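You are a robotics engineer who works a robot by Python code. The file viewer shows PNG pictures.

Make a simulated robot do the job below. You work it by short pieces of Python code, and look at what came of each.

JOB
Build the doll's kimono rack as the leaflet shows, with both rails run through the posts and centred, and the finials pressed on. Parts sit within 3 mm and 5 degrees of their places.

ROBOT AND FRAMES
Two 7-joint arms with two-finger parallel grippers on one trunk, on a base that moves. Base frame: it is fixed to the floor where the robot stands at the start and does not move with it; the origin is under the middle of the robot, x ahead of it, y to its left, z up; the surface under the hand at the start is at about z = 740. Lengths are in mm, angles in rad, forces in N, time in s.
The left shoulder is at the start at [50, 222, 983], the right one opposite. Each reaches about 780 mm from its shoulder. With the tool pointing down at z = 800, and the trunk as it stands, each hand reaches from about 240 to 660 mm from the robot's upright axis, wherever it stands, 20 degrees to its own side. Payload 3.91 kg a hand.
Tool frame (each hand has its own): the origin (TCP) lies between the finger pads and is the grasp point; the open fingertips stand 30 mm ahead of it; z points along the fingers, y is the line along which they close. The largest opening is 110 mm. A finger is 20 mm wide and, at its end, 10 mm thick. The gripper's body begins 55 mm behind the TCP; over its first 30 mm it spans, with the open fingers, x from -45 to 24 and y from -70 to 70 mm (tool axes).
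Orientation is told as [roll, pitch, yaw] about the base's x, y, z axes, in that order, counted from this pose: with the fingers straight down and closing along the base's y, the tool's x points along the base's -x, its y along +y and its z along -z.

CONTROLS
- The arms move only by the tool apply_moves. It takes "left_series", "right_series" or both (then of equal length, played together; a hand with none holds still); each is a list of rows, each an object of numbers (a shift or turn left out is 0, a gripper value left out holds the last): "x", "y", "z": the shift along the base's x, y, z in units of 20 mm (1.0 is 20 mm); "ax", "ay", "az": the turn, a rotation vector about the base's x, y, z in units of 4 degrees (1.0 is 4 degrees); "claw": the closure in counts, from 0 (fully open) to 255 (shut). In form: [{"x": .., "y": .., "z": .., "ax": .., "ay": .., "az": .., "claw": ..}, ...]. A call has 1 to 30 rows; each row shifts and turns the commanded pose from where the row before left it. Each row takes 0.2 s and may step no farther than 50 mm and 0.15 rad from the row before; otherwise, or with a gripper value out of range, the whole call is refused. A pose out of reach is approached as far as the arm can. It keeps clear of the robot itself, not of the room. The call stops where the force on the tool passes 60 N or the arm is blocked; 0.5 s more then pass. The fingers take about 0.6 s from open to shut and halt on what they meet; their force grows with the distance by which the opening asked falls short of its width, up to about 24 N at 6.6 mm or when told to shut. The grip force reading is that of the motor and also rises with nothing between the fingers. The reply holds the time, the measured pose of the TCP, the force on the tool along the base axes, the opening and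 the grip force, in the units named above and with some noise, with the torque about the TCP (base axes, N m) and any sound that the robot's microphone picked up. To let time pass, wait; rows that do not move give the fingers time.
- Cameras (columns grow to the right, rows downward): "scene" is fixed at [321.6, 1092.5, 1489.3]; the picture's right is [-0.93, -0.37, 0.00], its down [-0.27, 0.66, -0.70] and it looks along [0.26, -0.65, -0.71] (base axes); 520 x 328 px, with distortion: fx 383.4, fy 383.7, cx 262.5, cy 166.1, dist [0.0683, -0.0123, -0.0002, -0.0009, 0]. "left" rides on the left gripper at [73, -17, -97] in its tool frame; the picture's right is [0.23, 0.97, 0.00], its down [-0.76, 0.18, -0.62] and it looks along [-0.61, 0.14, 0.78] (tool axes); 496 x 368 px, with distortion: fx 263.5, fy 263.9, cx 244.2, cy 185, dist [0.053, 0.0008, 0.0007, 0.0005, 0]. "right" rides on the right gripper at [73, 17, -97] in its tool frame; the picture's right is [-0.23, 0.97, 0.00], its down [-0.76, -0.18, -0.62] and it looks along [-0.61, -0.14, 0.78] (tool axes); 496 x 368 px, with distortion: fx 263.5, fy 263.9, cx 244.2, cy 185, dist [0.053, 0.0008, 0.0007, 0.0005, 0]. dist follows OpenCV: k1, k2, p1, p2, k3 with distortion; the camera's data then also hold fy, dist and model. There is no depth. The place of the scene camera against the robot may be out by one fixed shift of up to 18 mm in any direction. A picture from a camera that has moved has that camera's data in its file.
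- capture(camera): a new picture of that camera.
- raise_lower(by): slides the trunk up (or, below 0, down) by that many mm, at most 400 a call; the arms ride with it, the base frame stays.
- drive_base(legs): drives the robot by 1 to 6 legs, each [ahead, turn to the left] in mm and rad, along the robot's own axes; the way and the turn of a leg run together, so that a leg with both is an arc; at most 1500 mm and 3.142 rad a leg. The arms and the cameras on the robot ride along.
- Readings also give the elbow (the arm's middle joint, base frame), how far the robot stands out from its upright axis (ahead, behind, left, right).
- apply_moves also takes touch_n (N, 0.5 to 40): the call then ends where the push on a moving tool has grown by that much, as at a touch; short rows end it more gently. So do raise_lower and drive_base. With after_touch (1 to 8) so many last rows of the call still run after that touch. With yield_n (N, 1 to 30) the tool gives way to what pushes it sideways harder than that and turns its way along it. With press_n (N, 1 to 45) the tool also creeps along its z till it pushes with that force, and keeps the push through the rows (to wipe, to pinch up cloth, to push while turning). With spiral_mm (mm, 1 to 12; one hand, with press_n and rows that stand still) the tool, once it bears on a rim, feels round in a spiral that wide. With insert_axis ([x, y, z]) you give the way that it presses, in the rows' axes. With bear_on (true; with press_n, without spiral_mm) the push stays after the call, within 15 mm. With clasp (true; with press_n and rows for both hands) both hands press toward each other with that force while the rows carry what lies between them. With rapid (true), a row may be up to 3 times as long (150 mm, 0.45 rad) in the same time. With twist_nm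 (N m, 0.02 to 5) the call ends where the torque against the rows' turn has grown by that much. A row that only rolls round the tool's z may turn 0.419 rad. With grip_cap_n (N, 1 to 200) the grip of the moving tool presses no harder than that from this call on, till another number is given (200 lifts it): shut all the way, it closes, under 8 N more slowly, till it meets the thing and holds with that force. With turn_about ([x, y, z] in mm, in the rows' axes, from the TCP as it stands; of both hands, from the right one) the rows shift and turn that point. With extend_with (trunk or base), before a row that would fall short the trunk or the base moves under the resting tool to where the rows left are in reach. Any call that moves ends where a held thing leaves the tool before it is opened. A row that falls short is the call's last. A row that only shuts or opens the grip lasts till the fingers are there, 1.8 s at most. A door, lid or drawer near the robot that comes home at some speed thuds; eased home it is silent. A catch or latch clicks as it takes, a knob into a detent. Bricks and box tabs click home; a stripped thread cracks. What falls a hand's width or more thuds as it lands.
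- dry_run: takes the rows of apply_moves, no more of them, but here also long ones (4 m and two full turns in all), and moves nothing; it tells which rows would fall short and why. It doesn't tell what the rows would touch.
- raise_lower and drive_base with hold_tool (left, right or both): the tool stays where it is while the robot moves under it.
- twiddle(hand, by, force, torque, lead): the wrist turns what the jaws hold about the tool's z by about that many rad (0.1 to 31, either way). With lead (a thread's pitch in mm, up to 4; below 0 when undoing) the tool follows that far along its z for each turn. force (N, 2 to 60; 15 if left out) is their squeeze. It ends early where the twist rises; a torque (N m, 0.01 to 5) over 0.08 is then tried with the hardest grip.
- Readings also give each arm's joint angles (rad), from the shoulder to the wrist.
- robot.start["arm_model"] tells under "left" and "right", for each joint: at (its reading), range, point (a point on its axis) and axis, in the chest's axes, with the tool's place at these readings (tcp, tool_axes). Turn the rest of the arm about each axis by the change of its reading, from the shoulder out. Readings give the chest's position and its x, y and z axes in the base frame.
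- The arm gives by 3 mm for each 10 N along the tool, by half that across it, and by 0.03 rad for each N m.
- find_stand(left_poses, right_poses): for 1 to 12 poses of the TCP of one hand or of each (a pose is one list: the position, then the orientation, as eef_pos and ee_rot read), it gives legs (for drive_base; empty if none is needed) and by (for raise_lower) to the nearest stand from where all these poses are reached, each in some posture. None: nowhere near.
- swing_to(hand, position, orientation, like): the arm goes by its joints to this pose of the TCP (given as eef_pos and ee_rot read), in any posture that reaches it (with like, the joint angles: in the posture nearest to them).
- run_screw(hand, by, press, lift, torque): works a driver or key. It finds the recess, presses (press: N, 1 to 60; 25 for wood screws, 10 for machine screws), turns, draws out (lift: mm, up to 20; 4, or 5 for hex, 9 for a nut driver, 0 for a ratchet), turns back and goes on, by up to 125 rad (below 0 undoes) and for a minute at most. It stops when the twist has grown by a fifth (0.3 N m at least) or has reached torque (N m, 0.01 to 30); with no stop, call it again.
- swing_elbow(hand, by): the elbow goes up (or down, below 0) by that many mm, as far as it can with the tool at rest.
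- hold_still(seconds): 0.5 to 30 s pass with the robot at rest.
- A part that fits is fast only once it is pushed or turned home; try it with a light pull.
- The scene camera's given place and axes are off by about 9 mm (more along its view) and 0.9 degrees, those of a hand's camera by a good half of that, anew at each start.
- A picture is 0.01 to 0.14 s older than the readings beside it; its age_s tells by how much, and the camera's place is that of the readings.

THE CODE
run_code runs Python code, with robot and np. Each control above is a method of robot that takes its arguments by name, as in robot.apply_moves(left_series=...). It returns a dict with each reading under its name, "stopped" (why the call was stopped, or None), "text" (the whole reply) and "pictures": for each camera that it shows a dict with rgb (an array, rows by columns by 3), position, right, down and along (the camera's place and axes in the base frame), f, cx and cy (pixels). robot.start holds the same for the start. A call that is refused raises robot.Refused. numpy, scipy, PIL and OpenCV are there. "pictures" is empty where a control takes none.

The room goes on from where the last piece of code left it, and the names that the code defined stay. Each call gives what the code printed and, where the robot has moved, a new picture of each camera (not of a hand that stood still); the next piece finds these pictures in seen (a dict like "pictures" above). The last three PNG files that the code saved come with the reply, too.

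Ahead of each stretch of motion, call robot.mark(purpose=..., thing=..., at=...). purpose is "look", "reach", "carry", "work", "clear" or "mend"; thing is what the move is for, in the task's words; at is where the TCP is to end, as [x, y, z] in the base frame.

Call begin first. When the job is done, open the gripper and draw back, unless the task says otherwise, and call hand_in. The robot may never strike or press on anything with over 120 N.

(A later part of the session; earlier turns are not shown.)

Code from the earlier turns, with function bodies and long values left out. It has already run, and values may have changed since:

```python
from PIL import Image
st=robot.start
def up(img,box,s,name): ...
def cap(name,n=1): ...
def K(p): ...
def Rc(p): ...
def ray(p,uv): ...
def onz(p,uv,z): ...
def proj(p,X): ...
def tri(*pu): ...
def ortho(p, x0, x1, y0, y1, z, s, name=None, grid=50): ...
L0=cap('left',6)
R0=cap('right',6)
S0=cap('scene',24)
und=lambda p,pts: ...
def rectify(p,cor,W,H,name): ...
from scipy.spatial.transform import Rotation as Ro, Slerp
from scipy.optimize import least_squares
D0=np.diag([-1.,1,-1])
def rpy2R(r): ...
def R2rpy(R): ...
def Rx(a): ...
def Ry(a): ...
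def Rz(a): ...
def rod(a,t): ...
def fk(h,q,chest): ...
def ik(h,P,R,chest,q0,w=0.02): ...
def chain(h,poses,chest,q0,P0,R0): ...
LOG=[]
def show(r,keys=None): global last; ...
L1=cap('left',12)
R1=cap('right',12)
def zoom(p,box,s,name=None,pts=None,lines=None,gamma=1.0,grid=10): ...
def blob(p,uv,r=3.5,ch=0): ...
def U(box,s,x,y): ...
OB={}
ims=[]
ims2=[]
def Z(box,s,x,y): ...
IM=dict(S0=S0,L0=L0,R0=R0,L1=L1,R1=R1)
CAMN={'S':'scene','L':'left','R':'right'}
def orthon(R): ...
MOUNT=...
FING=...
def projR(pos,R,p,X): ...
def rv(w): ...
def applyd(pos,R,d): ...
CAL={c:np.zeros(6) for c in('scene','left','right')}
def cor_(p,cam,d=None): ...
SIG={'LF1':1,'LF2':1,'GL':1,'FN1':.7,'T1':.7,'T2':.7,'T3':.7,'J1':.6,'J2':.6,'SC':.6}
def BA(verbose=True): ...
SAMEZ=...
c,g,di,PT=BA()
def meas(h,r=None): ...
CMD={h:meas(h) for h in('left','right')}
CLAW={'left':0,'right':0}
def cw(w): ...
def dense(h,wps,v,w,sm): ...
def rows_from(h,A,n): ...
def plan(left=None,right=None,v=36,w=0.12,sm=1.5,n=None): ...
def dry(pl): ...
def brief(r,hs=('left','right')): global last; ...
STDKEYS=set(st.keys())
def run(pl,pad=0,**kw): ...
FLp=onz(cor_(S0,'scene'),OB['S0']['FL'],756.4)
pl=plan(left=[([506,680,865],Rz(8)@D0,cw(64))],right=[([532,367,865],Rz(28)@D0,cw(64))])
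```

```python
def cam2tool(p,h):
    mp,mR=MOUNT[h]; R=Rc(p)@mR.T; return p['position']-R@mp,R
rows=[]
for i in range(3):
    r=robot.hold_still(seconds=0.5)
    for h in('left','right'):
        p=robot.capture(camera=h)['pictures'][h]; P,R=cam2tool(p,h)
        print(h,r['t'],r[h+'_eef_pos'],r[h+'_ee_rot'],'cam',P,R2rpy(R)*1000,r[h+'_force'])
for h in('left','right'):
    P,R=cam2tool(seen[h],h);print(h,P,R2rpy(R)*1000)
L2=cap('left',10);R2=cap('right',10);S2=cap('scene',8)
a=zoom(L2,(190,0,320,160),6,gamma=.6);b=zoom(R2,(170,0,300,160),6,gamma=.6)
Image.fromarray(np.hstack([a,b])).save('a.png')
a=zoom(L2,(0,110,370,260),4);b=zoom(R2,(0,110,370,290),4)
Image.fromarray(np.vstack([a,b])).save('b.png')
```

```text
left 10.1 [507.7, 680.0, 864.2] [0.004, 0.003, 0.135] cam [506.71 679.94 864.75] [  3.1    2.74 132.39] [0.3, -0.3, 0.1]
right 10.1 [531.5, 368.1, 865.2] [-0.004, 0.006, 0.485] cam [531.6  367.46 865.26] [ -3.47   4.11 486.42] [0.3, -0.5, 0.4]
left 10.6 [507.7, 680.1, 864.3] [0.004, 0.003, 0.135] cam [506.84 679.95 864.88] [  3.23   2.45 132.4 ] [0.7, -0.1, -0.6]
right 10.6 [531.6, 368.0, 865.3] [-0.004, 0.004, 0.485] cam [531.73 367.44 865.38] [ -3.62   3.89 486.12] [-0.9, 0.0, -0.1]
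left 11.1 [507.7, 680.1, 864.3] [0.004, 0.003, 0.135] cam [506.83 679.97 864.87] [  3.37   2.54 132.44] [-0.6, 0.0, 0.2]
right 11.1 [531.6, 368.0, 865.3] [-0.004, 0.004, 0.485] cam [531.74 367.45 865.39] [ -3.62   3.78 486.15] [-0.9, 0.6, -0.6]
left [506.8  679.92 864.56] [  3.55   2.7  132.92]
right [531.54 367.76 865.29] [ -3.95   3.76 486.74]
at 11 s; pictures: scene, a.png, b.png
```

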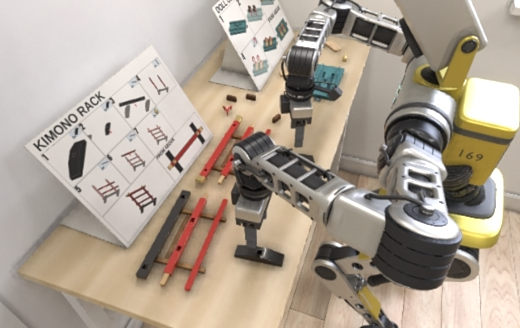

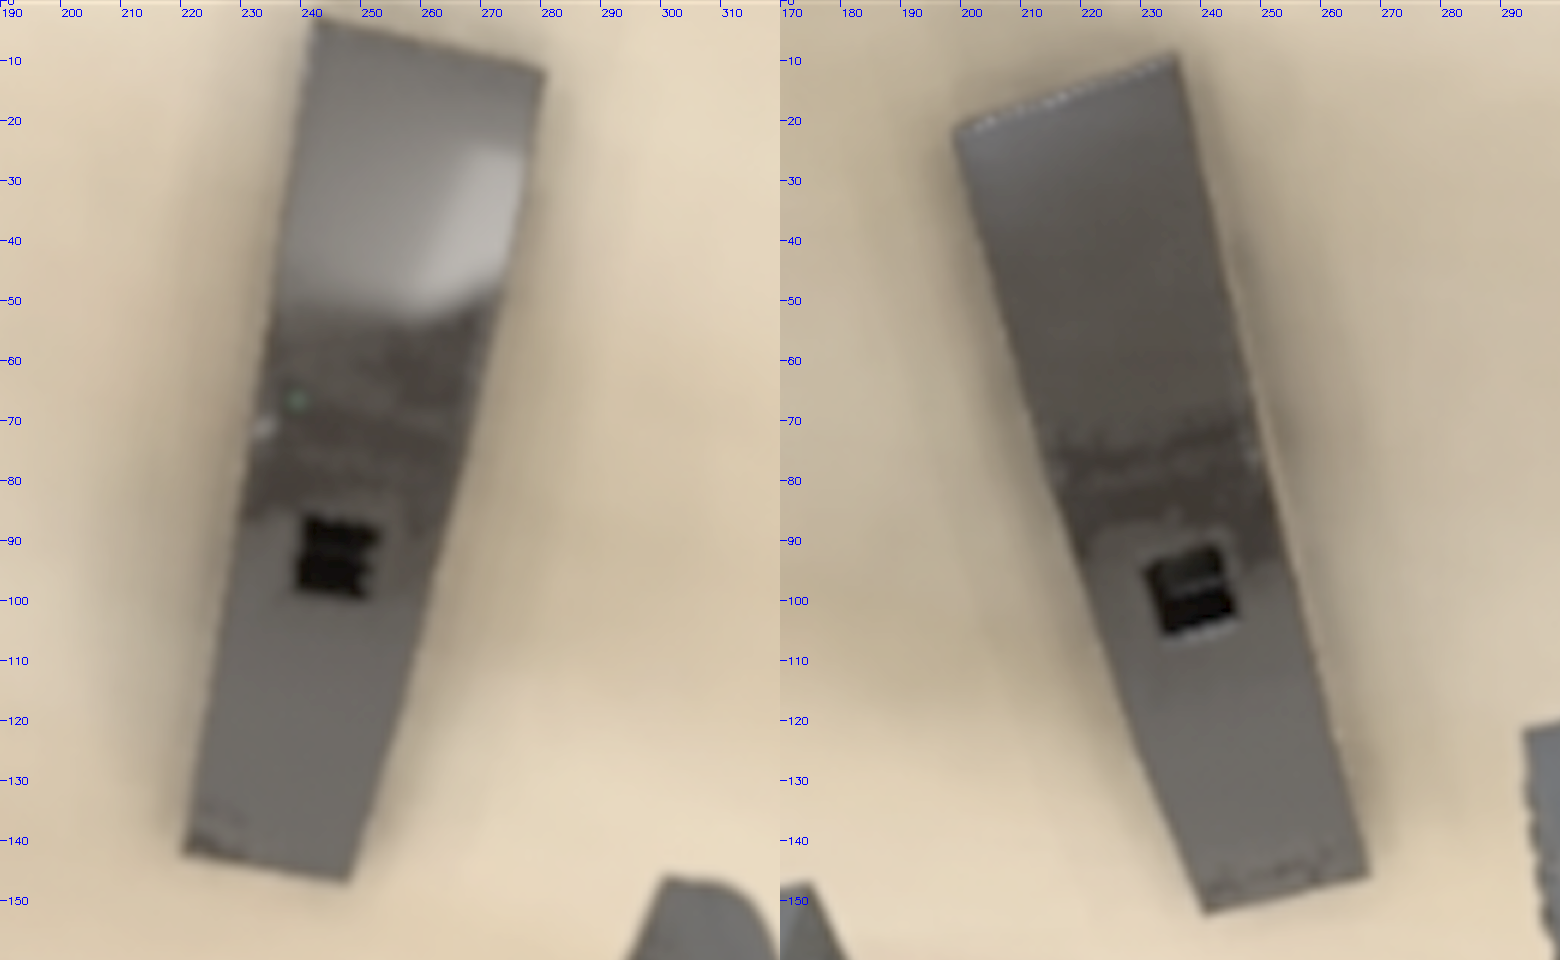

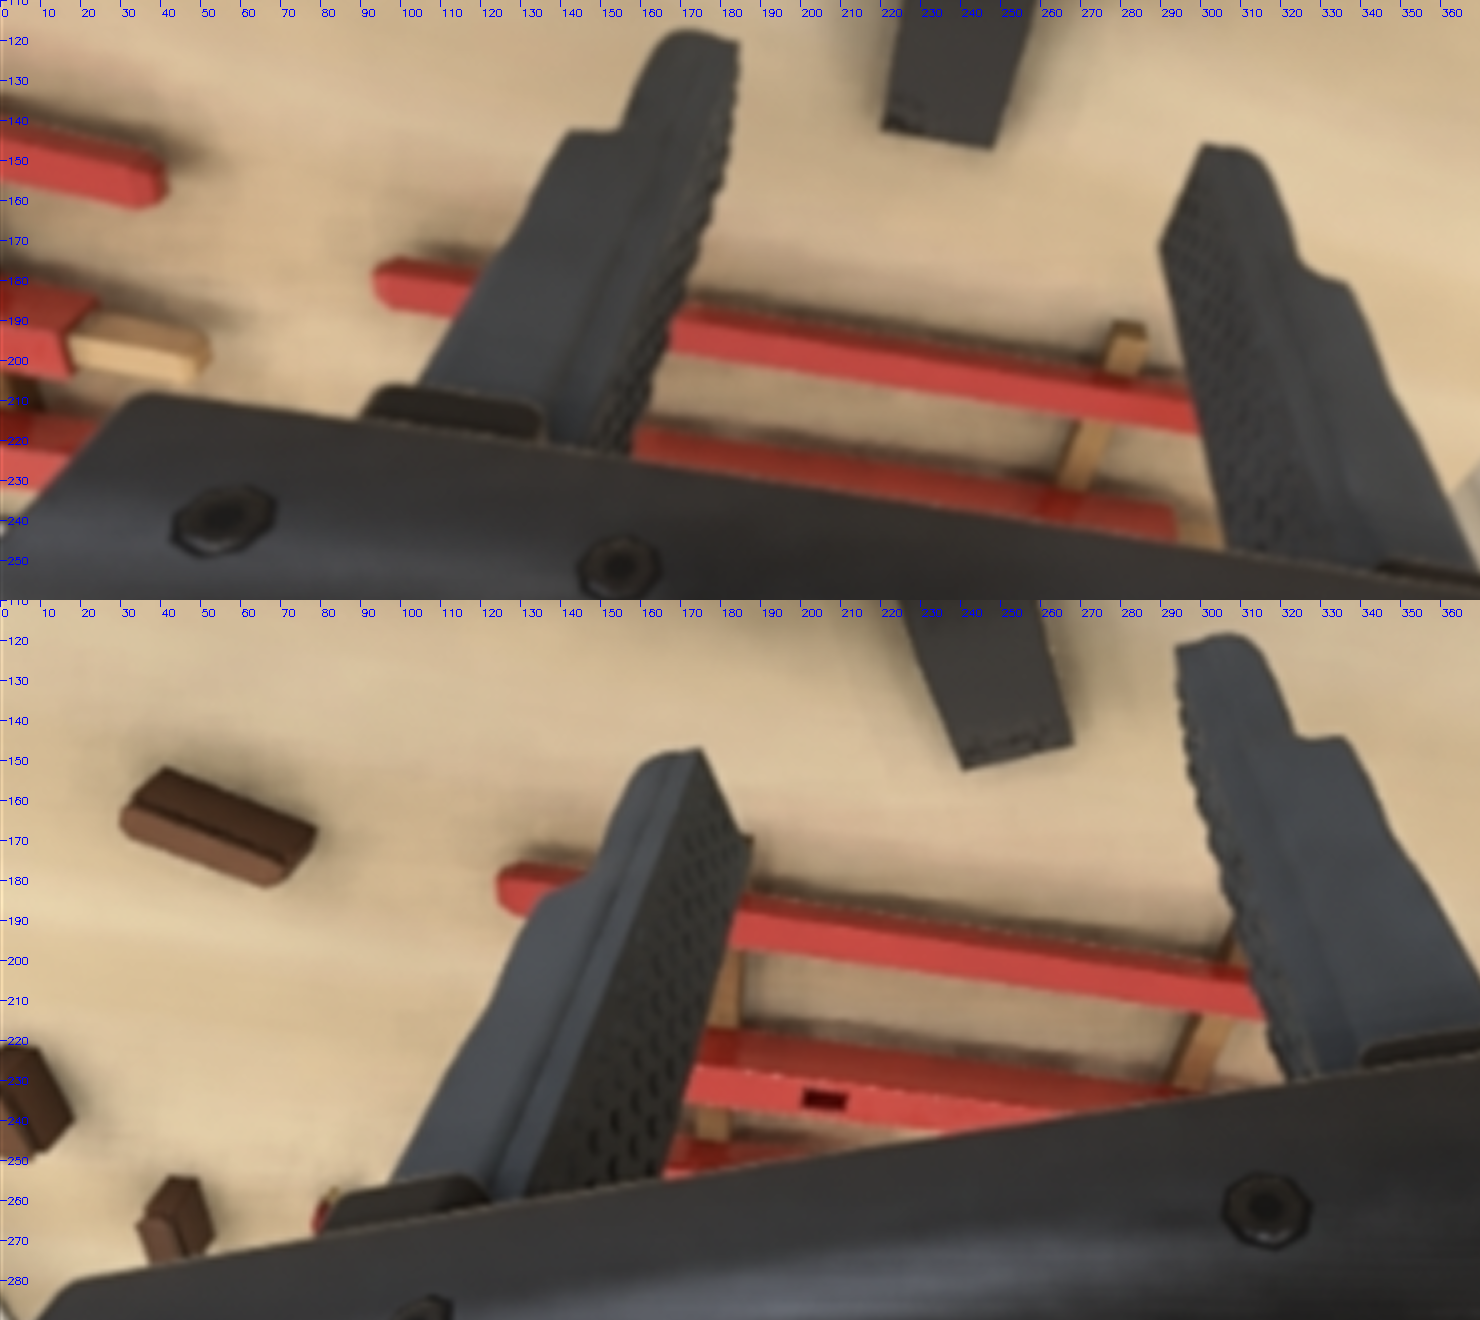

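```python
last=r
def tag(p,h,r=None): p['tool']=meas(h,r); p['w']=(r or last)[h+'_gripper_width']; return p
tag(L0,'left',st);tag(R0,'right',st);tag(L1,'left',LOG[0]);tag(R1,'right',LOG[0]);tag(L2,'left');tag(R2,'right')
IM.update(L2=L2,R2=R2)
fl=[Z((190,0),6,*v) for v in[(313,17),(547,70),(350,884),(181,855)]]; flh=[Z((190,0),6,*v) for v in[(303,513),(380,527),(370,601),(297,589)]]
fr=[Z((170,0),6,x-780,y) for x,y in[(953,128),(1178,50),(1372,877),(1204,915)]]; frh=[Z((170,0),6,x-780,y) for x,y in[(1143,563),(1222,543),(1238,617),(1162,637)]]
OB['L2']=dict(FL=tuple(np.mean(flh,0))); OB['R2']=dict(FR=tuple(np.mean(frh,0)),PR2=Z((0,110),4,824,500),T1=Z((0,110),4,218,227))
OB['L1']['FLa']=U((0,0),4.5,836,212);OB['L1']['FLb']=U((0,0),4.5,923,216);OB['L2'].update(FLa=fl[3],FLb=fl[2])
OB['L0'].update(FRa=Z((100,110),5,362,351),FRb=Z((100,110),5,428,335),FLa=Z((100,110),5,1082,429));OB['R2'].update(FRa=fr[3],FRb=fr[2])
SIG.update(FRa=.6,FRb=.6,FLa=.5,FLb=.5)
SAMEZ+=[('FLa','FLb'),('FRa','FRb'),('FLa','FRa')]
FING+=[('left',64.4,-1,0,(184.7,120.5)),('left',64.4,1,0,(300.5,145.7)),('left',64.4,1,1,(289.7,171.5)),('right',63.9,-1,0,(175.5,147.0)),('right',63.9,-1,1,(186.5,172.0)),('right',63.9,1,0,(293.7,121.5))]
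c,g,di,PT=BA(); CAL.update(c)
for nm,p,h,cs,hs in(('FL',L2,'left',fl,flh),('FR',R2,'right',fr,frh)):
    q=cor_(p,h); C=np.array([onz(q,u,PT[nm+'a'][2]) for u in cs]); Hh=np.array([onz(q,u,PT[nm][2]) for u in hs])
    ax=(C[2]+C[3]-C[0]-C[1])/2
    print(nm,C.mean(0),'len',np.linalg.norm(ax),'yaw',np.degrees(np.arctan2(ax[1],ax[0])),'w',np.linalg.norm(C[0]-C[1]),np.linalg.norm(C[2]-C[3]),'hole',Hh.mean(0),np.linalg.norm(Hh-np.roll(Hh,1,0),axis=1))
```

```text
S0 TB1(0.2,-0.1) TB2(0.1,0.0) PR1(0.0,0.1) PR2(-0.2,-0.1) PL1(-0.2,0.1) PL2(0.1,-0.2) ST1(0.2,0.0) ST2(-0.3,0.0) FR(0.1,-0.1) FL(0.0,0.1) LF1(0.2,0.1) LF2(0.6,0.0) GL(0.1,-0.4) J1(0.0,-0.3) J2(-0.2,0.2) SC(-0.0,-0.0) FN1(0.2,0.2) TO(-0.0,-0.0) T1(-0.1,0.1) T2(-0.1,0.2) T3(-0.2,0.1)
R1 TB1(-0.0,-0.0) TB2(0.0,0.0) PR1(0.1,0.1) PR2(0.0,-0.1) LF2(0.2,0.3) GL(0.3,0.0) T1(-0.0,-0.1) T2(-0.1,0.0) T3(-0.1,-0.0)
L1 TB1(0.1,0.1) PR1(0.1,-0.1) PL1(-0.3,-0.1) PL2(0.0,-0.0) ST1(0.1,0.2) ST2(-0.1,-0.2) LF1(-0.0,0.3) FLa(-0.4,0.3) FLb(-0.2,0.3)
L0 FR(0.1,-0.0) PR2(-0.1,-0.0) PR1(-0.2,-0.1) PL2(0.1,0.1) PL1(0.2,0.0) FRa(0.0,-0.1) FRb(-0.3,0.1) FLa(0.2,-0.2)
R0 GL(-0.2,-0.3) J1(0.1,-0.0) J2(-0.1,-0.1) SC(-0.0,-0.0) FN1(0.0,0.1) TO(-0.0,-0.0)
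L2 FL(-0.0,0.0) FLa(0.2,-0.1) FLb(0.2,-0.2)
R2 FR(-0.0,0.0) PR2(-0.0,0.0) T1(-0.1,0.1) FRa(-0.0,0.0) FRb(0.2,-0.0)
left 109.8 -1 0 [ 0.05 -0.  ]; left 109.8 -1 1 [-0.09 -0.03]; left 109.8 1 0 [0.22 0.19]; left 109.8 1 1 [-0.05 -0.39]; right 110 -1 0 [ 0.17 -0.39]; right 110 -1 1 [-0.4  -0.22]; right 110 1 0 [-0.01  0.2 ]; right 110 1 1 [ 0.11 -0.42]; left 64.4 -1 0 [-0.01  0.09]; left 64.4 1 0 [ 0.09 -0.03]; left 64.4 1 1 [-0.18  0.17]; right 63.9 -1 0 [-0.27 -0.1 ]; right 63.9 -1 1 [0.86 1.76]; right 63.9 1 0 [-0.24  0.08]; 
scene [ -0.9    5.08 -18.97  -2.53  -9.25 -20.9 ] sd [4.46 4.94 3.39 4.31 4.38 3.97]
left [ 1.21 -0.36 -6.98 -7.21  4.85 -3.74] sd [0.41 0.78 1.06 2.22 2.05 1.4 ]
right [ 3.61 -0.91 -2.18 -0.97  4.28  2.67] sd [0.66 0.92 1.02 3.77 3.85 1.64]
finger [ 9.22 30.24 -9.59 30.    0.99] [0.69 0.72 0.69 0.72 0.26]
FL [500.5  682.19 759.91] [0.99 0.61 1.78]
FLa [557.38 678.2  746.35] [1.12 0.66 1.72]
FLb [552.54 705.13 746.36] [1.12 0.71 1.73]
FN1 [ 541.64 -212.52  757.27] [2.91 5.12 5.73]
FR [531.07 366.92 759.9 ] [0.97 0.52 1.78]
FRa [586.26 382.52 746.35] [1.36 0.76 1.73]
FRb [572.78 406.52 746.34] [1.3  0.81 1.74]
GL [758.12  92.77 744.67] [2.07 2.05 2.39]
J1 [612.61  50.64 755.24] [2.06 1.45 2.64]
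J2 [ 624.26 -136.64  755.25] [2.28 2.36 2.64]
LF1 [782.52 779.86 744.66] [2.6  1.81 2.4 ]
LF2 [791.96 360.3  744.66] [2.18 1.64 2.4 ]
PL1 [666.88 746.6  765.01] [1.14 0.85 1.34]
PL2 [678.95 667.43 764.98] [1.13 0.76 1.35]
PR1 [684.97 448.62 765.03] [1.09 0.79 1.33]
PR2 [690.24 368.67 765.02] [1.12 0.67 1.33]
SC [561.15  60.19 747.03] [1.83 1.35 2.89]
ST1 [712.38 811.27 758.18] [1.67 0.97 2.17]
ST2 [741.45 611.58 758.19] [1.78 1.09 2.18]
T1 [647.82 211.82 747.6 ] [1.4  1.22 1.98]
T2 [767.73 141.78 747.6 ] [1.96 1.89 1.99]
T3 [824.2 172.8 747.6] [2.26 1.87 2.  ]
TB1 [732.97 508.92 761.7 ] [1.19 0.92 1.42]
TB2 [746.56 309.11 761.7 ] [1.26 0.93 1.43]
TO [609.84 -43.12 757.46] [1.83 1.5  2.38]
FL [501.55 682.05 746.35] len 109.75337130714202 yaw 9.764203890826272 w 27.53354114109947 27.40702001890273 hole [500.96 682.04 759.91] [ 9.85 10.1   9.72  9.85]
FR [531.71 367.27 746.35] len 109.7109578328164 yaw 29.69977817657264 w 27.30241727316274 27.34471309635399 hole [530.98 366.97 759.9 ] [ 9.98 10.48  9.8  10.43]
at 11 s; pictures: none, as the robot has not moved
```

```python
FING=[f for f in FING if f[4]!=(186.5,172.0)]
def grip(pad=1,**kw):
    S={h+'_series':[{'claw':c}]+[{'x':0.0}]*pad for h,c in kw.items()}
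    r=robot.apply_moves(**S)
    for h,c in kw.items(): CLAW[h]=c
    brief(r,tuple(kw)); return r
robot.mark(purpose='reach',thing='the two feet',at=[531,367,775])
pl=plan(left=[([500.3,682,776],Rz(9.9)@D0,cw(44))],right=[([531.3,366.5,775],Rz(29.8)@D0,cw(44))],v=22)
r=run(pl,pad=1)
L3=tag(cap('left',8),'left');R3=tag(cap('right',8),'right')
a=zoom(L3,(150,0,340,250),4,gamma=.6);b=zoom(R3,(140,0,330,250),4,gamma=.6)
Image.fromarray(np.hstack([a,b])).save('a.png')
```

```text
t 13.7 stopped: None chest z 981.4
  left pos [501.3 680.2 775.2] err [ 1.  -1.8 -0.8] roterr(mrad) [ 2.  5. -3.] F [-0.7, 0.2, -0.4] T [0.01, 0.01, -0.02] w 44.2 0.0
    q [0.237, 1.906, -0.492, 2.253, 1.688, -1.189, 0.73] elbow [263.2, 803.3, 1069.8]
  right pos [531.8 367.  775.9] err [0.5 0.5 0.9] roterr(mrad) [ 1. -2. -0.] F [0.1, -0.1, -0.1] T [0.01, -0.01, -0.01] w 44.4 0.0
    q [1.62, 0.035, -1.663, 1.773, 1.599, -1.471, 1.196] elbow [553.7, 80.4, 994.0]
  >> left joints allow a turn about the tool's z of: [3.665, -2.269]
  >> right joints allow a turn about the tool's z of: [1.745, -4.189]
at 14 s; pictures: scene, right, left, a.png
```

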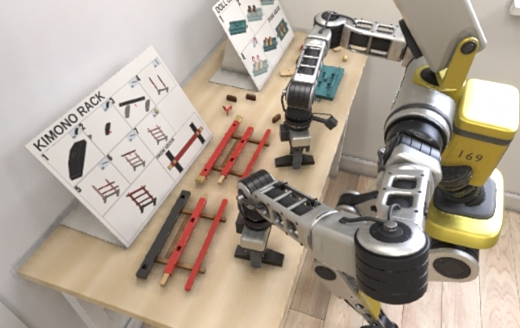

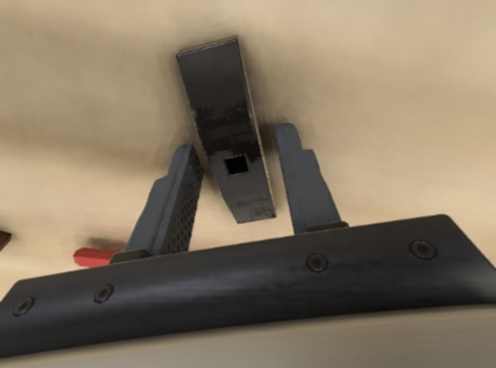

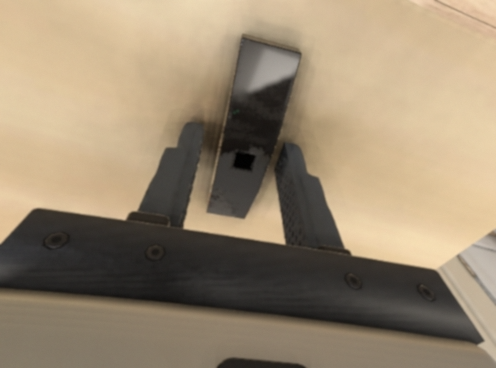

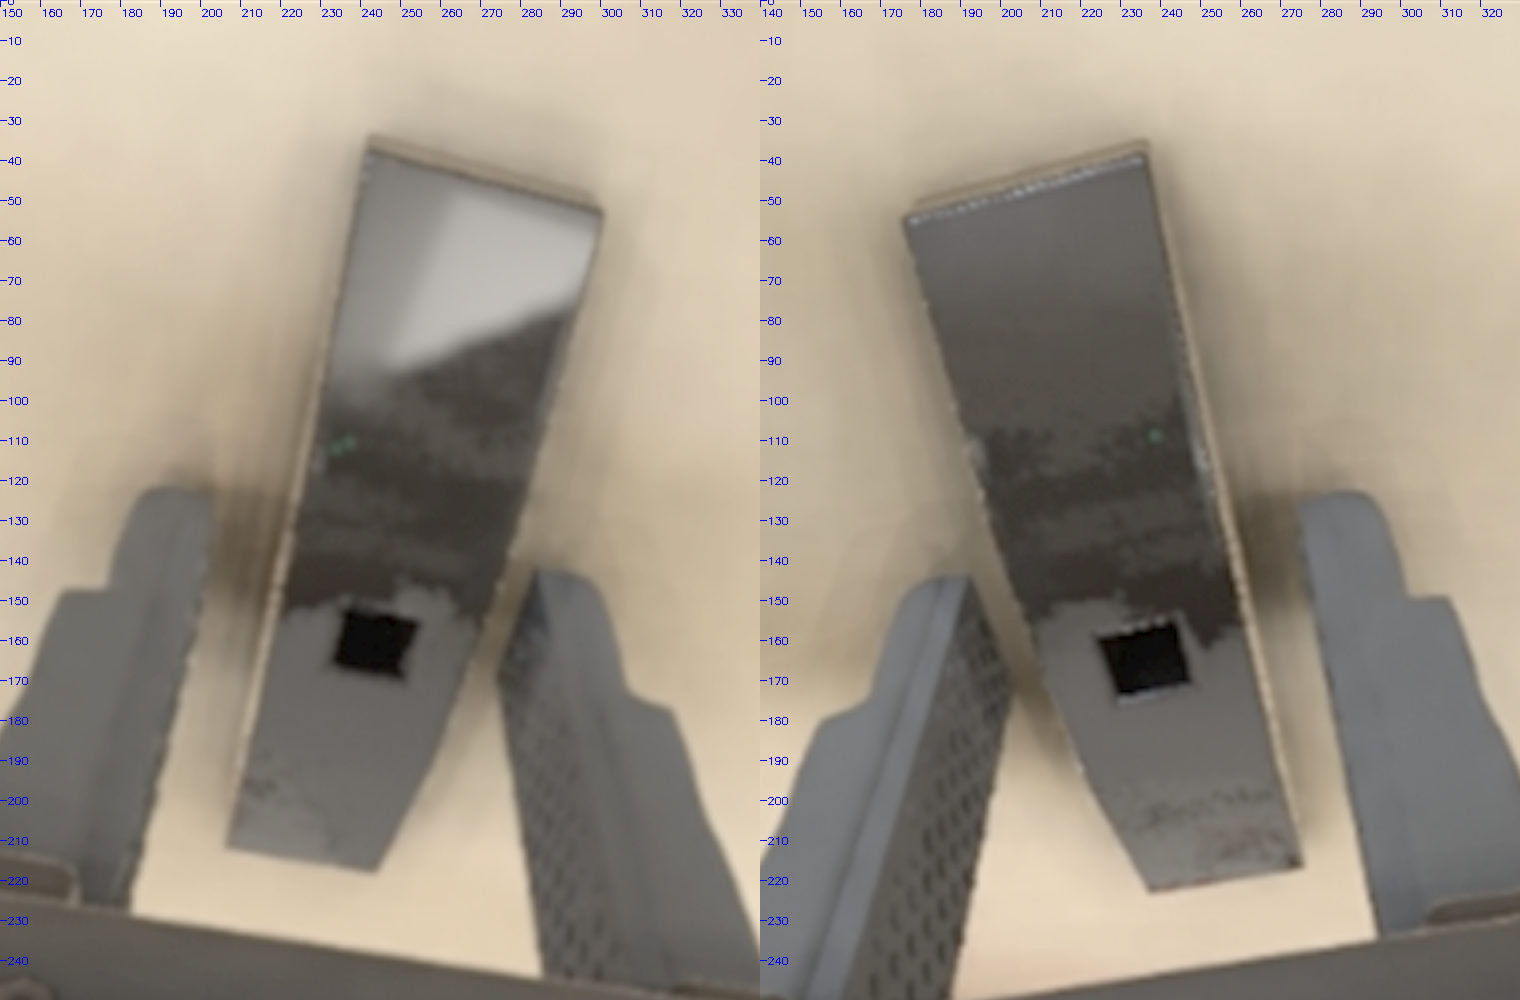

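```python
r=grip(left=255,right=255)
L4=tag(cap('left',8),'left');R4=tag(cap('right',8),'right')
IM.update(L3=L3,R3=R3)
fl3=[Z((150,0),4,*v) for v in[(366,149),(604,212),(377,872),(226,847)]]; flh3=[Z((150,0),4,*v) for v in[(344,605),(420,618),(406,682),(331,668)]]
fr3=[Z((140,0),4,x-760,y) for x,y in[(902,217),(1148,152),(1304,866),(1149,893)]]; frh3=[Z((140,0),4,x-760,y) for x,y in[(1095,636),(1178,620),(1192,683),(1116,699)]]
def diagx(c):
    c=np.array(c,float);h=np.c_[c,np.ones(4)];x=np.cross(np.cross(h[0],h[2]),np.cross(h[1],h[3]));return tuple(x[:2]/x[2])
OB['L3']=dict(FL=diagx(flh3),FLa=fl3[3],FLb=fl3[2],FLc=fl3[0],FLd=fl3[1]);OB['R3']=dict(FR=diagx(frh3),FRa=fr3[3],FRb=fr3[2],FRc=fr3[0],FRd=fr3[1])
OB['L2'].update(FL=diagx(flh),FLc=fl[0],FLd=fl[1]);OB['R2'].update(FR=diagx(frh),FRc=fr[0],FRd=fr[1])
SIG.update(FRc=.6,FRd=.6,FLc=.6,FLd=.6); SAMEZ+=[('FLa','FLc'),('FLa','FLd'),('FRa','FRc'),('FRa','FRd')]
FING+=[('left',44.2,1,0,(150+535/4,568/4)),('left',44.2,1,1,(150+497/4,677/4)),('left',44.2,-1,0,(150+213/4,497/4)),('right',44.4,-1,0,(140+208/4,573/4)),('right',44.4,1,0,(140+538/4,503/4))]
c,g,di,PT=BA(); CAL.update(c)
for k in di: print(k,di[k])
a=zoom(L4,(150,0,340,250),4,gamma=.6);b=zoom(R4,(140,0,330,250),4,gamma=.6)
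Image.fromarray(np.hstack([a,b])).save('a.png')
```

```text
t 14.4 stopped: None chest z 981.4
  left pos [501.2 680.3 775. ] err [ 0.9 -1.7 -1. ] roterr(mrad) [ 2.  4. -3.] F [-0.9, 0.0, -0.3] T [-0.02, 0.01, 0.01] w 26.8 24.1
    q [0.237, 1.908, -0.492, 2.253, 1.688, -1.189, 0.73] elbow [263.2, 803.3, 1069.8]
  right pos [531.9 366.9 775.8] err [0.6 0.4 0.8] roterr(mrad) [ 1. -2. -0.] F [-0.1, -0.1, 0.8] T [0.03, 0.0, 0.01] w 27.0 24.0
    q [1.62, 0.035, -1.665, 1.773, 1.599, -1.471, 1.196] elbow [553.7, 80.4, 994.0]
  >> left_mean force: [-0.09, -0.24, -0.17]
  >> right_mean force: [0.18, 0.06, 0.24]
  >> left joints allow a turn about the tool's z of: [3.665, -2.269]
  >> right joints allow a turn about the tool's z of: [1.745, -4.189]
S0 TB1(0.2,-0.1) TB2(0.1,0.0) PR1(0.0,0.0) PR2(-0.2,-0.1) PL1(-0.2,0.1) PL2(0.1,-0.2) ST1(0.2,0.0) ST2(-0.3,0.0) FR(0.0,-0.0) FL(0.0,0.1) LF1(0.2,0.2) LF2(0.6,0.0) GL(0.1,-0.4) J1(0.0,-0.3) J2(-0.2,0.2) SC(-0.0,-0.0) FN1(0.2,0.2) TO(-0.0,-0.0) T1(-0.0,0.1) T2(-0.0,0.3) T3(-0.2,0.1)
R1 TB1(-0.0,-0.0) TB2(0.0,0.0) PR1(0.1,0.0) PR2(0.0,-0.0) LF2(0.2,0.3) GL(0.3,0.1) T1(-0.1,-0.1) T2(-0.1,0.1) T3(-0.1,-0.0)
L1 TB1(0.1,0.1) PR1(0.1,-0.0) PL1(-0.3,-0.1) PL2(0.1,-0.0) ST1(0.1,0.2) ST2(-0.1,-0.2) LF1(-0.0,0.3) FLa(-0.4,0.2) FLb(-0.3,0.3)
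L0 FR(0.3,-0.1) PR2(-0.1,-0.0) PR1(-0.2,-0.1) PL2(0.1,0.1) PL1(0.2,0.0) FRa(-0.0,0.0) FRb(-0.6,0.2) FLa(0.3,-0.1)
R0 GL(-0.2,-0.4) J1(0.1,-0.0) J2(-0.1,-0.1) SC(-0.0,-0.0) FN1(0.0,0.1) TO(-0.0,-0.0)
L2 FL(-0.1,-0.1) FLa(0.4,0.0) FLb(0.1,-0.1) FLc(-0.1,0.0) FLd(-0.1,0.3)
R2 FR(-0.1,-0.0) PR2(0.0,-0.1) T1(-0.0,0.1) FRa(0.0,0.1) FRb(-0.1,-0.1) FRc(-0.2,0.1) FRd(0.1,0.5)
L3 FL(0.0,0.1) FLa(-0.2,-0.0) FLb(0.1,-0.1) FLc(0.1,0.0) FLd(0.1,-0.2)
R3 FR(-0.0,0.0) FRa(-0.0,-0.1) FRb(0.2,0.1) FRc(0.1,-0.1) FRd(-0.1,-0.3)
left 109.8 -1 0 [ 0.04 -0.17]; left 109.8 -1 1 [-0.14  0.14]; left 109.8 1 0 [0.28 0.1 ]; left 109.8 1 1 [-0.07 -0.17]; right 110 -1 0 [ 0.26 -0.32]; right 110 -1 1 [-0.21  0.09]; right 110 1 0 [-0.04  0.19]; right 110 1 1 [ 0.15 -0.12]; left 64.4 -1 0 [ 0.03 -0.05]; left 64.4 1 0 [ 0.1  -0.14]; left 64.4 1 1 [-0.25  0.37]; right 63.9 -1 0 [-0.18 -0.05]; right 63.9 1 0 [-0.3  0.1]; left 44.2 1 0 [0.13 0.  ]; left 44.2 1 1 [-0.41 -0.47]; left 44.2 -1 0 [0.24 0.34]; right 44.4 -1 0 [-0.05  0.19]; right 44.4 1 0 [ 0.36 -0.1 ]; 
scene [  0.88   7.34 -17.81  -0.26 -11.58 -18.44] sd [4.32 4.35 3.2  3.94 4.22 3.66]
left [ 1.35 -0.62 -6.83 -8.79  4.02 -4.35] sd [0.36 0.74 0.91 1.89 1.76 1.29]
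right [ 3.61 -1.47 -2.19 -4.25  4.05  3.46] sd [0.55 0.85 0.87 3.16 3.33 1.49]
finger [ 9.27 30.27 -9.68 29.91  0.93] [0.66 0.72 0.67 0.72 0.17]
FL [501.24 682.13 759.15] [0.86 0.43 1.25]
FLa [557.67 678.17 746.85] [0.97 0.48 1.23]
FLb [552.95 704.86 746.86] [0.97 0.53 1.23]
FLc [450.15 659.16 746.85] [0.79 0.42 1.24]
FLd [445.24 686.19 746.86] [0.79 0.47 1.24]
FN1 [ 542.52 -213.45  756.54] [2.87 5.08 5.69]
FR [532.04 366.92 759.16] [0.85 0.43 1.25]
FRa [586.83 382.41 746.85] [1.11 0.58 1.23]
FRb [573.26 406.05 746.83] [1.06 0.64 1.24]
FRc [491.81 328.23 746.85] [0.77 0.49 1.25]
FRd [478.16 351.98 746.85] [0.75 0.47 1.25]
GL [758.81  92.55 745.17] [2.   1.94 2.3 ]
J1 [613.54  50.42 755.11] [1.99 1.38 2.56]
J2 [ 625.17 -137.19  755.12] [2.21 2.29 2.57]
LF1 [783.   779.69 745.16] [2.56 1.74 2.31]
LF2 [792.66 360.09 745.16] [2.13 1.57 2.31]
PL1 [667.36 746.51 765.26] [1.05 0.73 1.13]
PL2 [679.47 667.35 765.23] [1.04 0.66 1.14]
PR1 [685.65 448.42 765.28] [0.99 0.66 1.12]
PR2 [690.94 368.52 765.29] [1.02 0.57 1.12]
SC [562.06  60.02 746.72] [1.77 1.28 2.79]
ST1 [712.83 811.1  758.52] [1.59 0.85 2.07]
ST2 [742.03 611.46 758.53] [1.7  1.   2.07]
T1 [648.45 211.72 747.71] [1.32 1.16 1.87]
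T2 [768.51 141.42 747.72] [1.88 1.83 1.88]
T3 [825.14 172.31 747.72] [2.17 1.81 1.89]
TB1 [733.72 508.69 761.9 ] [1.08 0.76 1.25]
TB2 [747.26 308.93 761.9 ] [1.16 0.83 1.26]
TO [610.76 -43.49 757.28] [1.75 1.43 2.28]
R1 [ 0.17  0.06 -0.03 -0.09  0.26  0.1 ]
L1 [-0.48  0.22  0.15 -0.54 -0.6  -0.32]
L0 [ 0.15 -0.14 -0.12  0.24  0.45  0.21]
R0 [-0.03 -0.07 -0.    0.16 -0.07 -0.04]
L2 [ 0.05 -0.11  0.08  0.08  0.14 -0.07]
R2 [-0.24  0.37  0.31 -0.41 -0.2  -0.18]
L3 [ 0.14  0.08 -0.13 -0.01  0.07  0.04]
R3 [ 0.19 -0.42 -0.27  0.26  0.16  0.01]
at 14 s; pictures: scene, right, left, a.png
```

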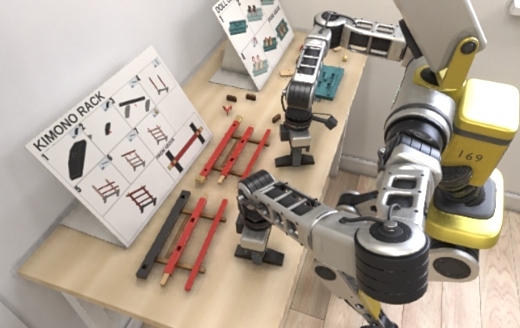

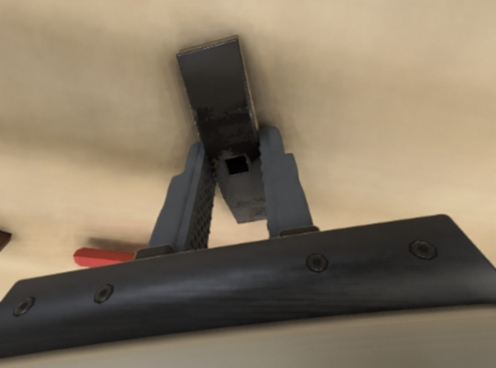

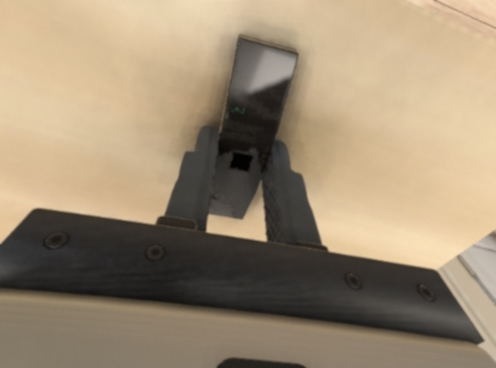

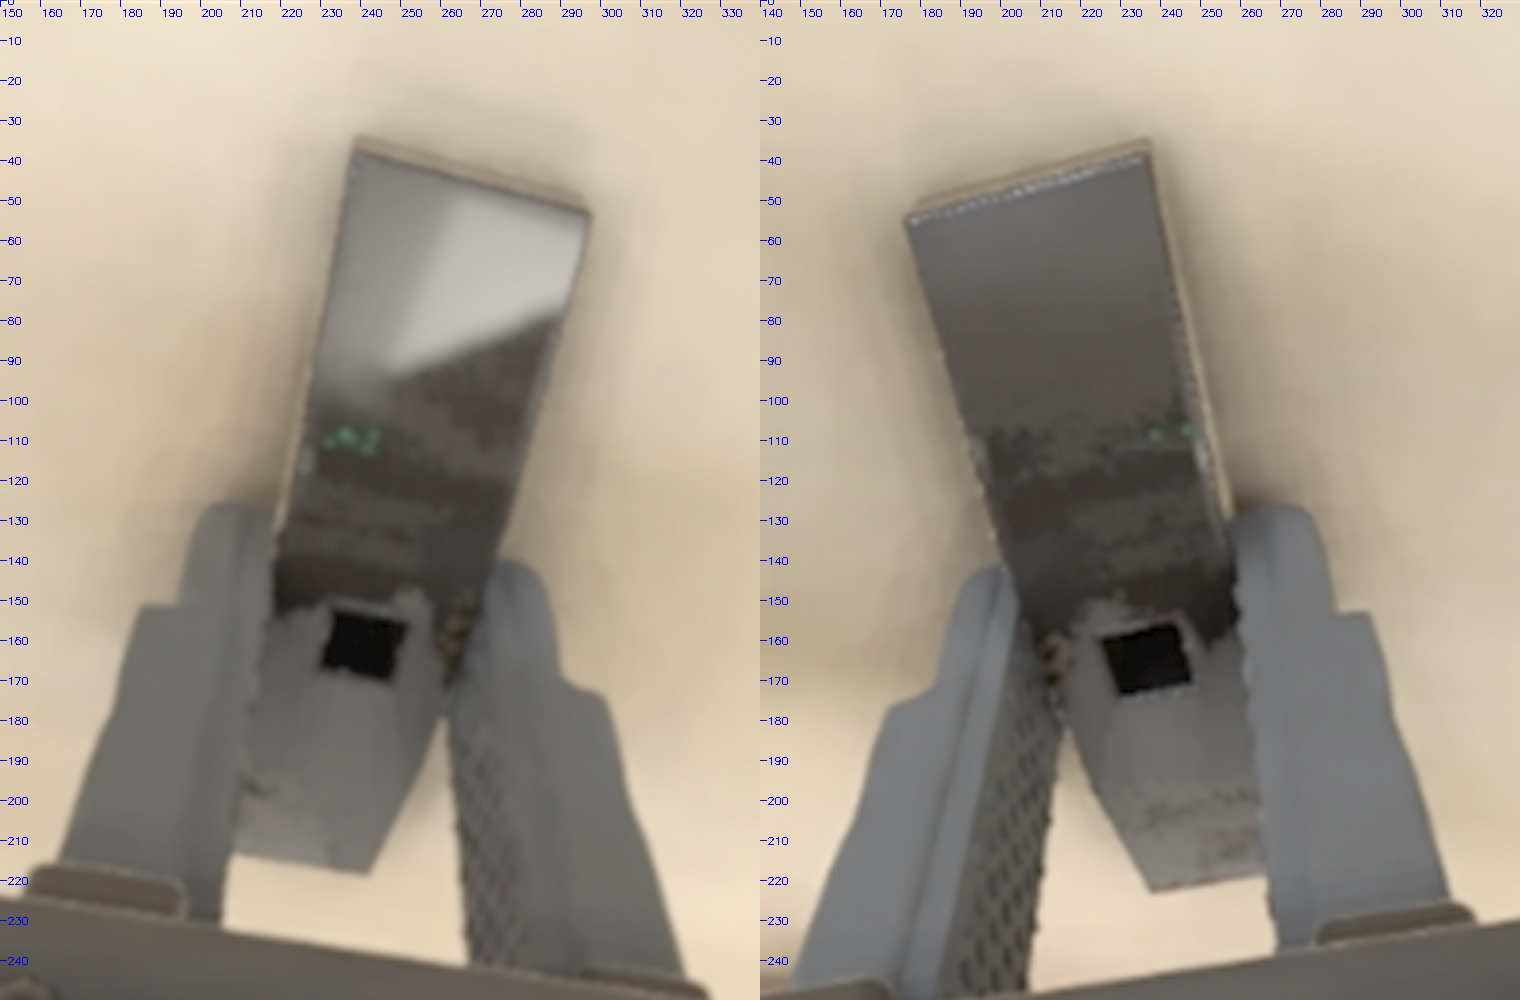

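```python
tL=meas('left');tR=meas('right')
def intool(p,h,uv,z): 
    X=onz(cor_(p,h),uv,z); P,R=cam2tool(p,h); return R.T@(X-P)
flh4=[Z((150,0),4,*v) for v in[(331,607),(407,620),(394,684),(318,670)]];frh4=[Z((140,0),4,x-760,y) for x,y in[(1098,636),(1181,620),(1194,683),(1119,699)]]
HL=intool(L4,'left',diagx(flh4),759.2);HR=intool(R4,'right',diagx(frh4),759.2);print(HL,HR)
zoom(seen['scene'],(240,30,400,200),7,'a.png')
pl=plan(right=[([531.3,366.5,797],None),([530,130,797],D0),([530,130,777],D0,None,14)],
        left=[([500.3,682,797],None),([530,330,797],D0),([530,330,781],D0,None,14)],sm=1.2)
dry(pl)
```

```text
[ 0.11 -0.07 15.95] [-0.84  0.33 15.59]
14 rows: every row is in reach
at 14 s; pictures: scene, a.png
```

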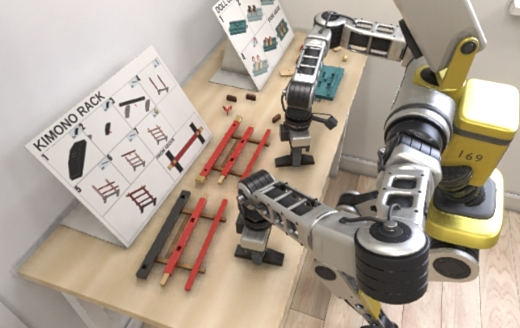

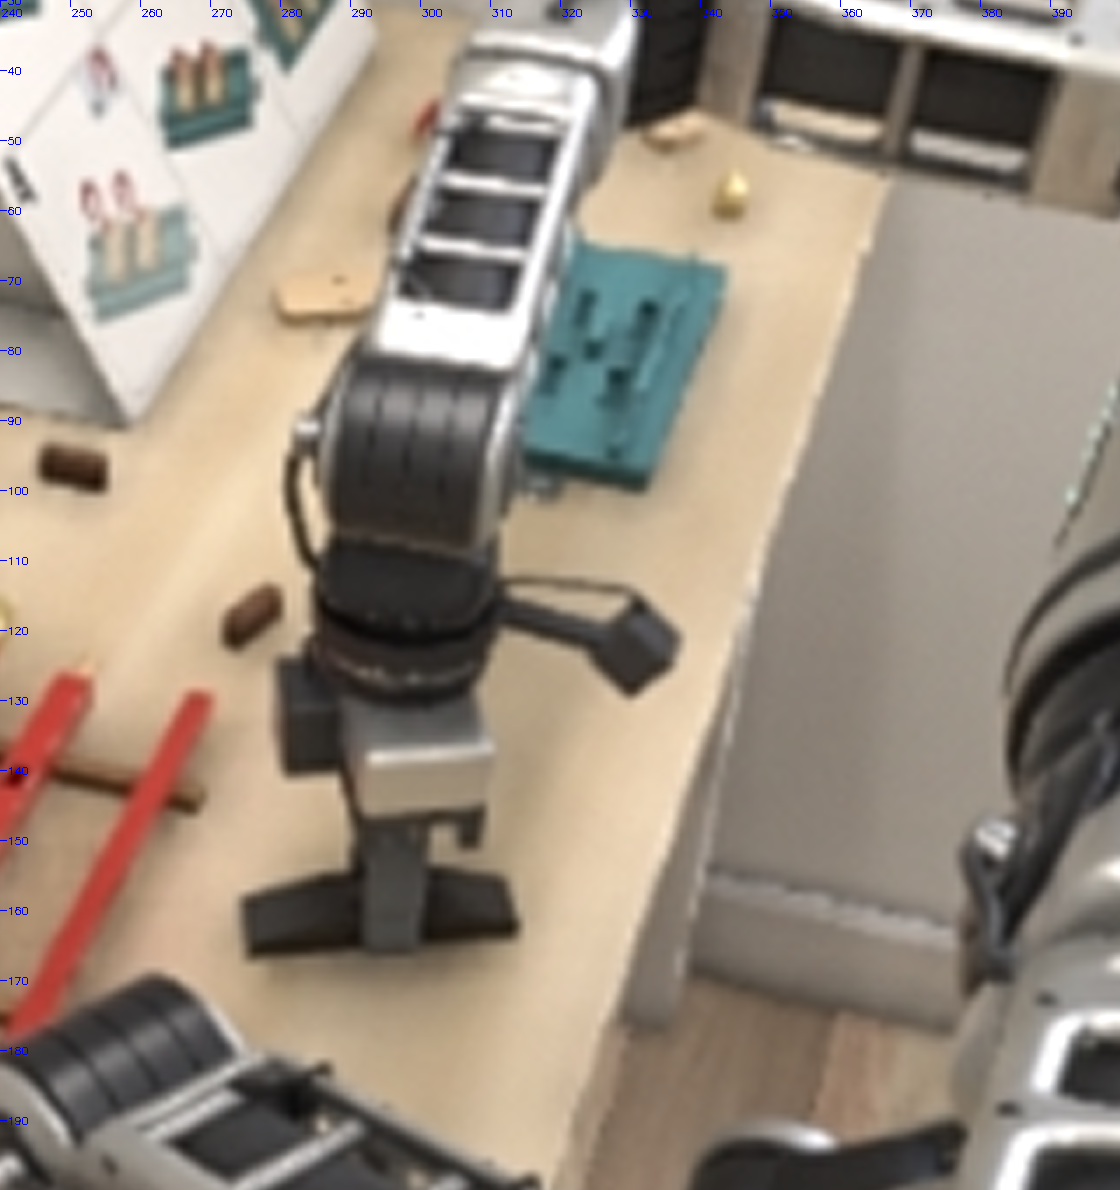

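```python
robot.mark(purpose='carry',thing='the two feet',at=[530,130,775])
pl=plan(right=[([531.3,366.5,797],None),([529.2,130,797],D0),([529.2,130,779],D0,None,14)],
        left=[([500.3,682,797],None),([530,330,797],D0),([530,330,781],D0,None,14)],sm=1.2)
r=run(pl,pad=2)
for h in('left','right'):
    p=cap(h,1);P,R=cam2tool(p,h);print(h,P,R2rpy(R)*1000)
```

```text
t 19.6 stopped: None chest z 981.6
  left pos [529.4 328.2 780.2] err [-0.6 -1.8 -0.8] roterr(mrad) [-5.  3. -3.] F [0.8, 0.3, -0.7] T [0.01, 0.03, -0.03] w 26.8 24.0
    q [1.461, 0.417, -1.499, 2.091, 1.499, -1.641, 1.688] elbow [544.9, 619.3, 954.2]
  right pos [529.5 129.7 778.9] err [ 0.3 -0.3 -0.1] roterr(mrad) [ 1.  1. -1.] F [-0.4, -0.2, -0.9] T [-0.02, -0.02, 0.04] w 27.0 24.5
    q [1.641, 0.892, -1.693, 2.281, 1.56, -1.491, 1.367] elbow [451.1, -148.3, 993.2]
  >> left_mean force: [-0.28, 0.58, -0.89]
  >> right_mean force: [0.02, -0.34, -0.35]
  >> left joints allow a turn about the tool's z of: [4.538, -1.396]
  >> right joints allow a turn about the tool's z of: [1.571, -4.363]
left [530.03 329.26 782.14] [-3.14  2.88 -0.54]
right [528.93 130.86 779.62] [ 1.73  0.71 -0.17]
at 20 s; pictures: scene, right, left
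```

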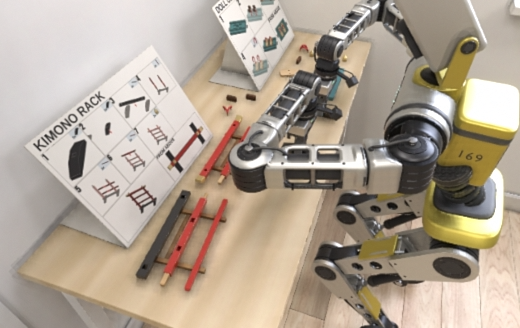

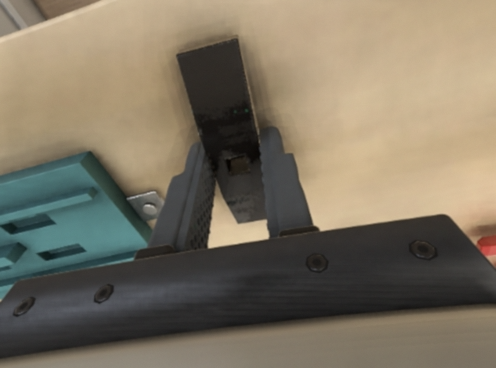

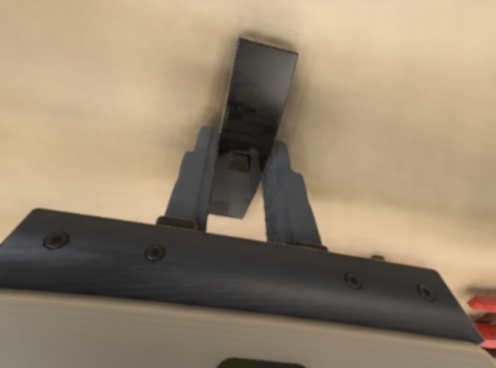

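```python
L5=tag(cap('left',6),'left');R5=tag(cap('right',6),'right')
def blend(p,h,a):
    q=dict(p);P1,R1_=cam2tool(p,h);P2,R2_=p['tool'];P=P1+(P2-P1)*a;R=rv(Ro.from_matrix(R2_@R1_.T).as_rotvec()*a)@R1_
    mp,mR=MOUNT[h];q['position']=P+R@mp;q['right'],q['down'],q['along']=(R@mR).T;return q
import scipy.optimize as so
_ls=so.least_squares
def least_squares(*a,**k):
    global LASTS; LASTS=_ls(*a,**k); return LASTS
IM0=dict(IM)
for a in(-.5,0,.25,.5,.75,1):
    IM.update({k:blend(p,CAMN[k[0]],a) for k,p in IM0.items() if k[0]!='S'}); BA(False); print(a,LASTS.cost)
IM.update(IM0)
for k,p in list(IM0.items())+[('L5',L5),('R5',R5)]:
    if k[0]!='S':
        P,R=cam2tool(p,CAMN[k[0]]);print(k,p['tool'][0]-P,Ro.from_matrix(p['tool'][1]@R.T).as_rotvec()*1000)
```

```text
-0.5 26.047149844601996
0 23.15291976692128
0.25 22.84296309642294
0.5 23.27252308264618
0.75 24.40841667132063
1 26.208519877144468
L0 [-0.54 -1.14 -0.71] [ 1.54 -0.57  0.15]
R0 [ 0.11 -1.04  1.01] [0.41 0.95 1.26]
L1 [-0.14 -0.46 -0.78] [-1.41 -0.32  1.97]
R1 [0.87 0.62 0.02] [ 0.6  -0.21  1.1 ]
L2 [ 0.87  0.13 -0.57] [0.57 0.54 2.56]
R2 [-0.14  0.55 -0.09] [-0.44  0.02 -1.15]
L3 [-0.82 -0.29 -0.14] [ 1.1   1.18 -1.49]
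R3 [-0.16  0.44  1.11] [ 1.97 -1.59  1.58]
L5 [-0.63 -1.06 -1.94] [-1.86  0.12 -2.45]
R5 [ 0.57 -1.16 -0.72] [-0.73  0.29 -0.83]
at 20 s; pictures: none, as the robot has not moved
```

```python
def est(h,a=.25):
    p=robot.capture(camera=h)['pictures'][h];P1,R1_=cam2tool(p,h);P2,R2_=meas(h)
    return P1+(P2-P1)*a,rv(Ro.from_matrix(R2_@R1_.T).as_rotvec()*a)@R1_
def rel(h,d,dr=None): 
    P,R=CMD[h]; return (P+np.array(d,float),R if dr is None else rv(np.array(dr)/1000)@R)
pl=plan(right=[rel('right',[0,-.5,-5.4]),rel('right',[0,-.5,-5.4])+(None,1e-4/1)],left=[rel('left',[0,1.2,-3],[3,-2,1]),rel('left',[0,1.2,-7.2],[3,-2,1])],v=3,sm=.5)
pl=plan(right=[rel('right',[0,-.5,-5.4])],left=[rel('left',[0,1.2,-7.0],[3,-2,1])],v=3,sm=.5)
r=run(pl,pad=3)
for h in('left','right'):
    P,R=est(h);print(h,P,R2rpy(R)*1000)
```

```text
t 21.1 stopped: None chest z 981.6
  left pos [530.4 329.8 775.5] err [ 0.4 -1.4  1.5] roterr(mrad) [-2.  5. -1.] F [-1.2, 0.2, 1.6] T [-0.01, 0.16, -0.01] w 26.8 23.9
    q [1.45, 0.415, -1.511, 2.084, 1.484, -1.637, 1.684] elbow [543.2, 618.7, 948.7]
  right pos [528.4 128.6 775.8] err [-0.8 -0.9  2.2] roterr(mrad) [ 1. -1. -1.] F [-0.7, -0.8, 5.9] T [-0.01, 0.02, 0.03] w 27.0 24.2
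    q [1.63, 0.89, -1.7, 2.279, 1.546, -1.484, 1.368] elbow [451.5, -148.1, 988.0]
  >> left_mean force: [-0.73, 0.03, 2.4]
  >> right_mean force: [-0.54, -0.24, 5.43]
  >> left joints allow a turn about the tool's z of: [4.712, -1.396]
  >> right joints allow a turn about the tool's z of: [1.571, -4.363]
left [531.05 330.13 775.62] [ 2.35  2.64 -0.32]
right [528.24 129.62 775.06] [ 0.24 -0.36 -1.64]
at 21 s; pictures: scene, right, left
```

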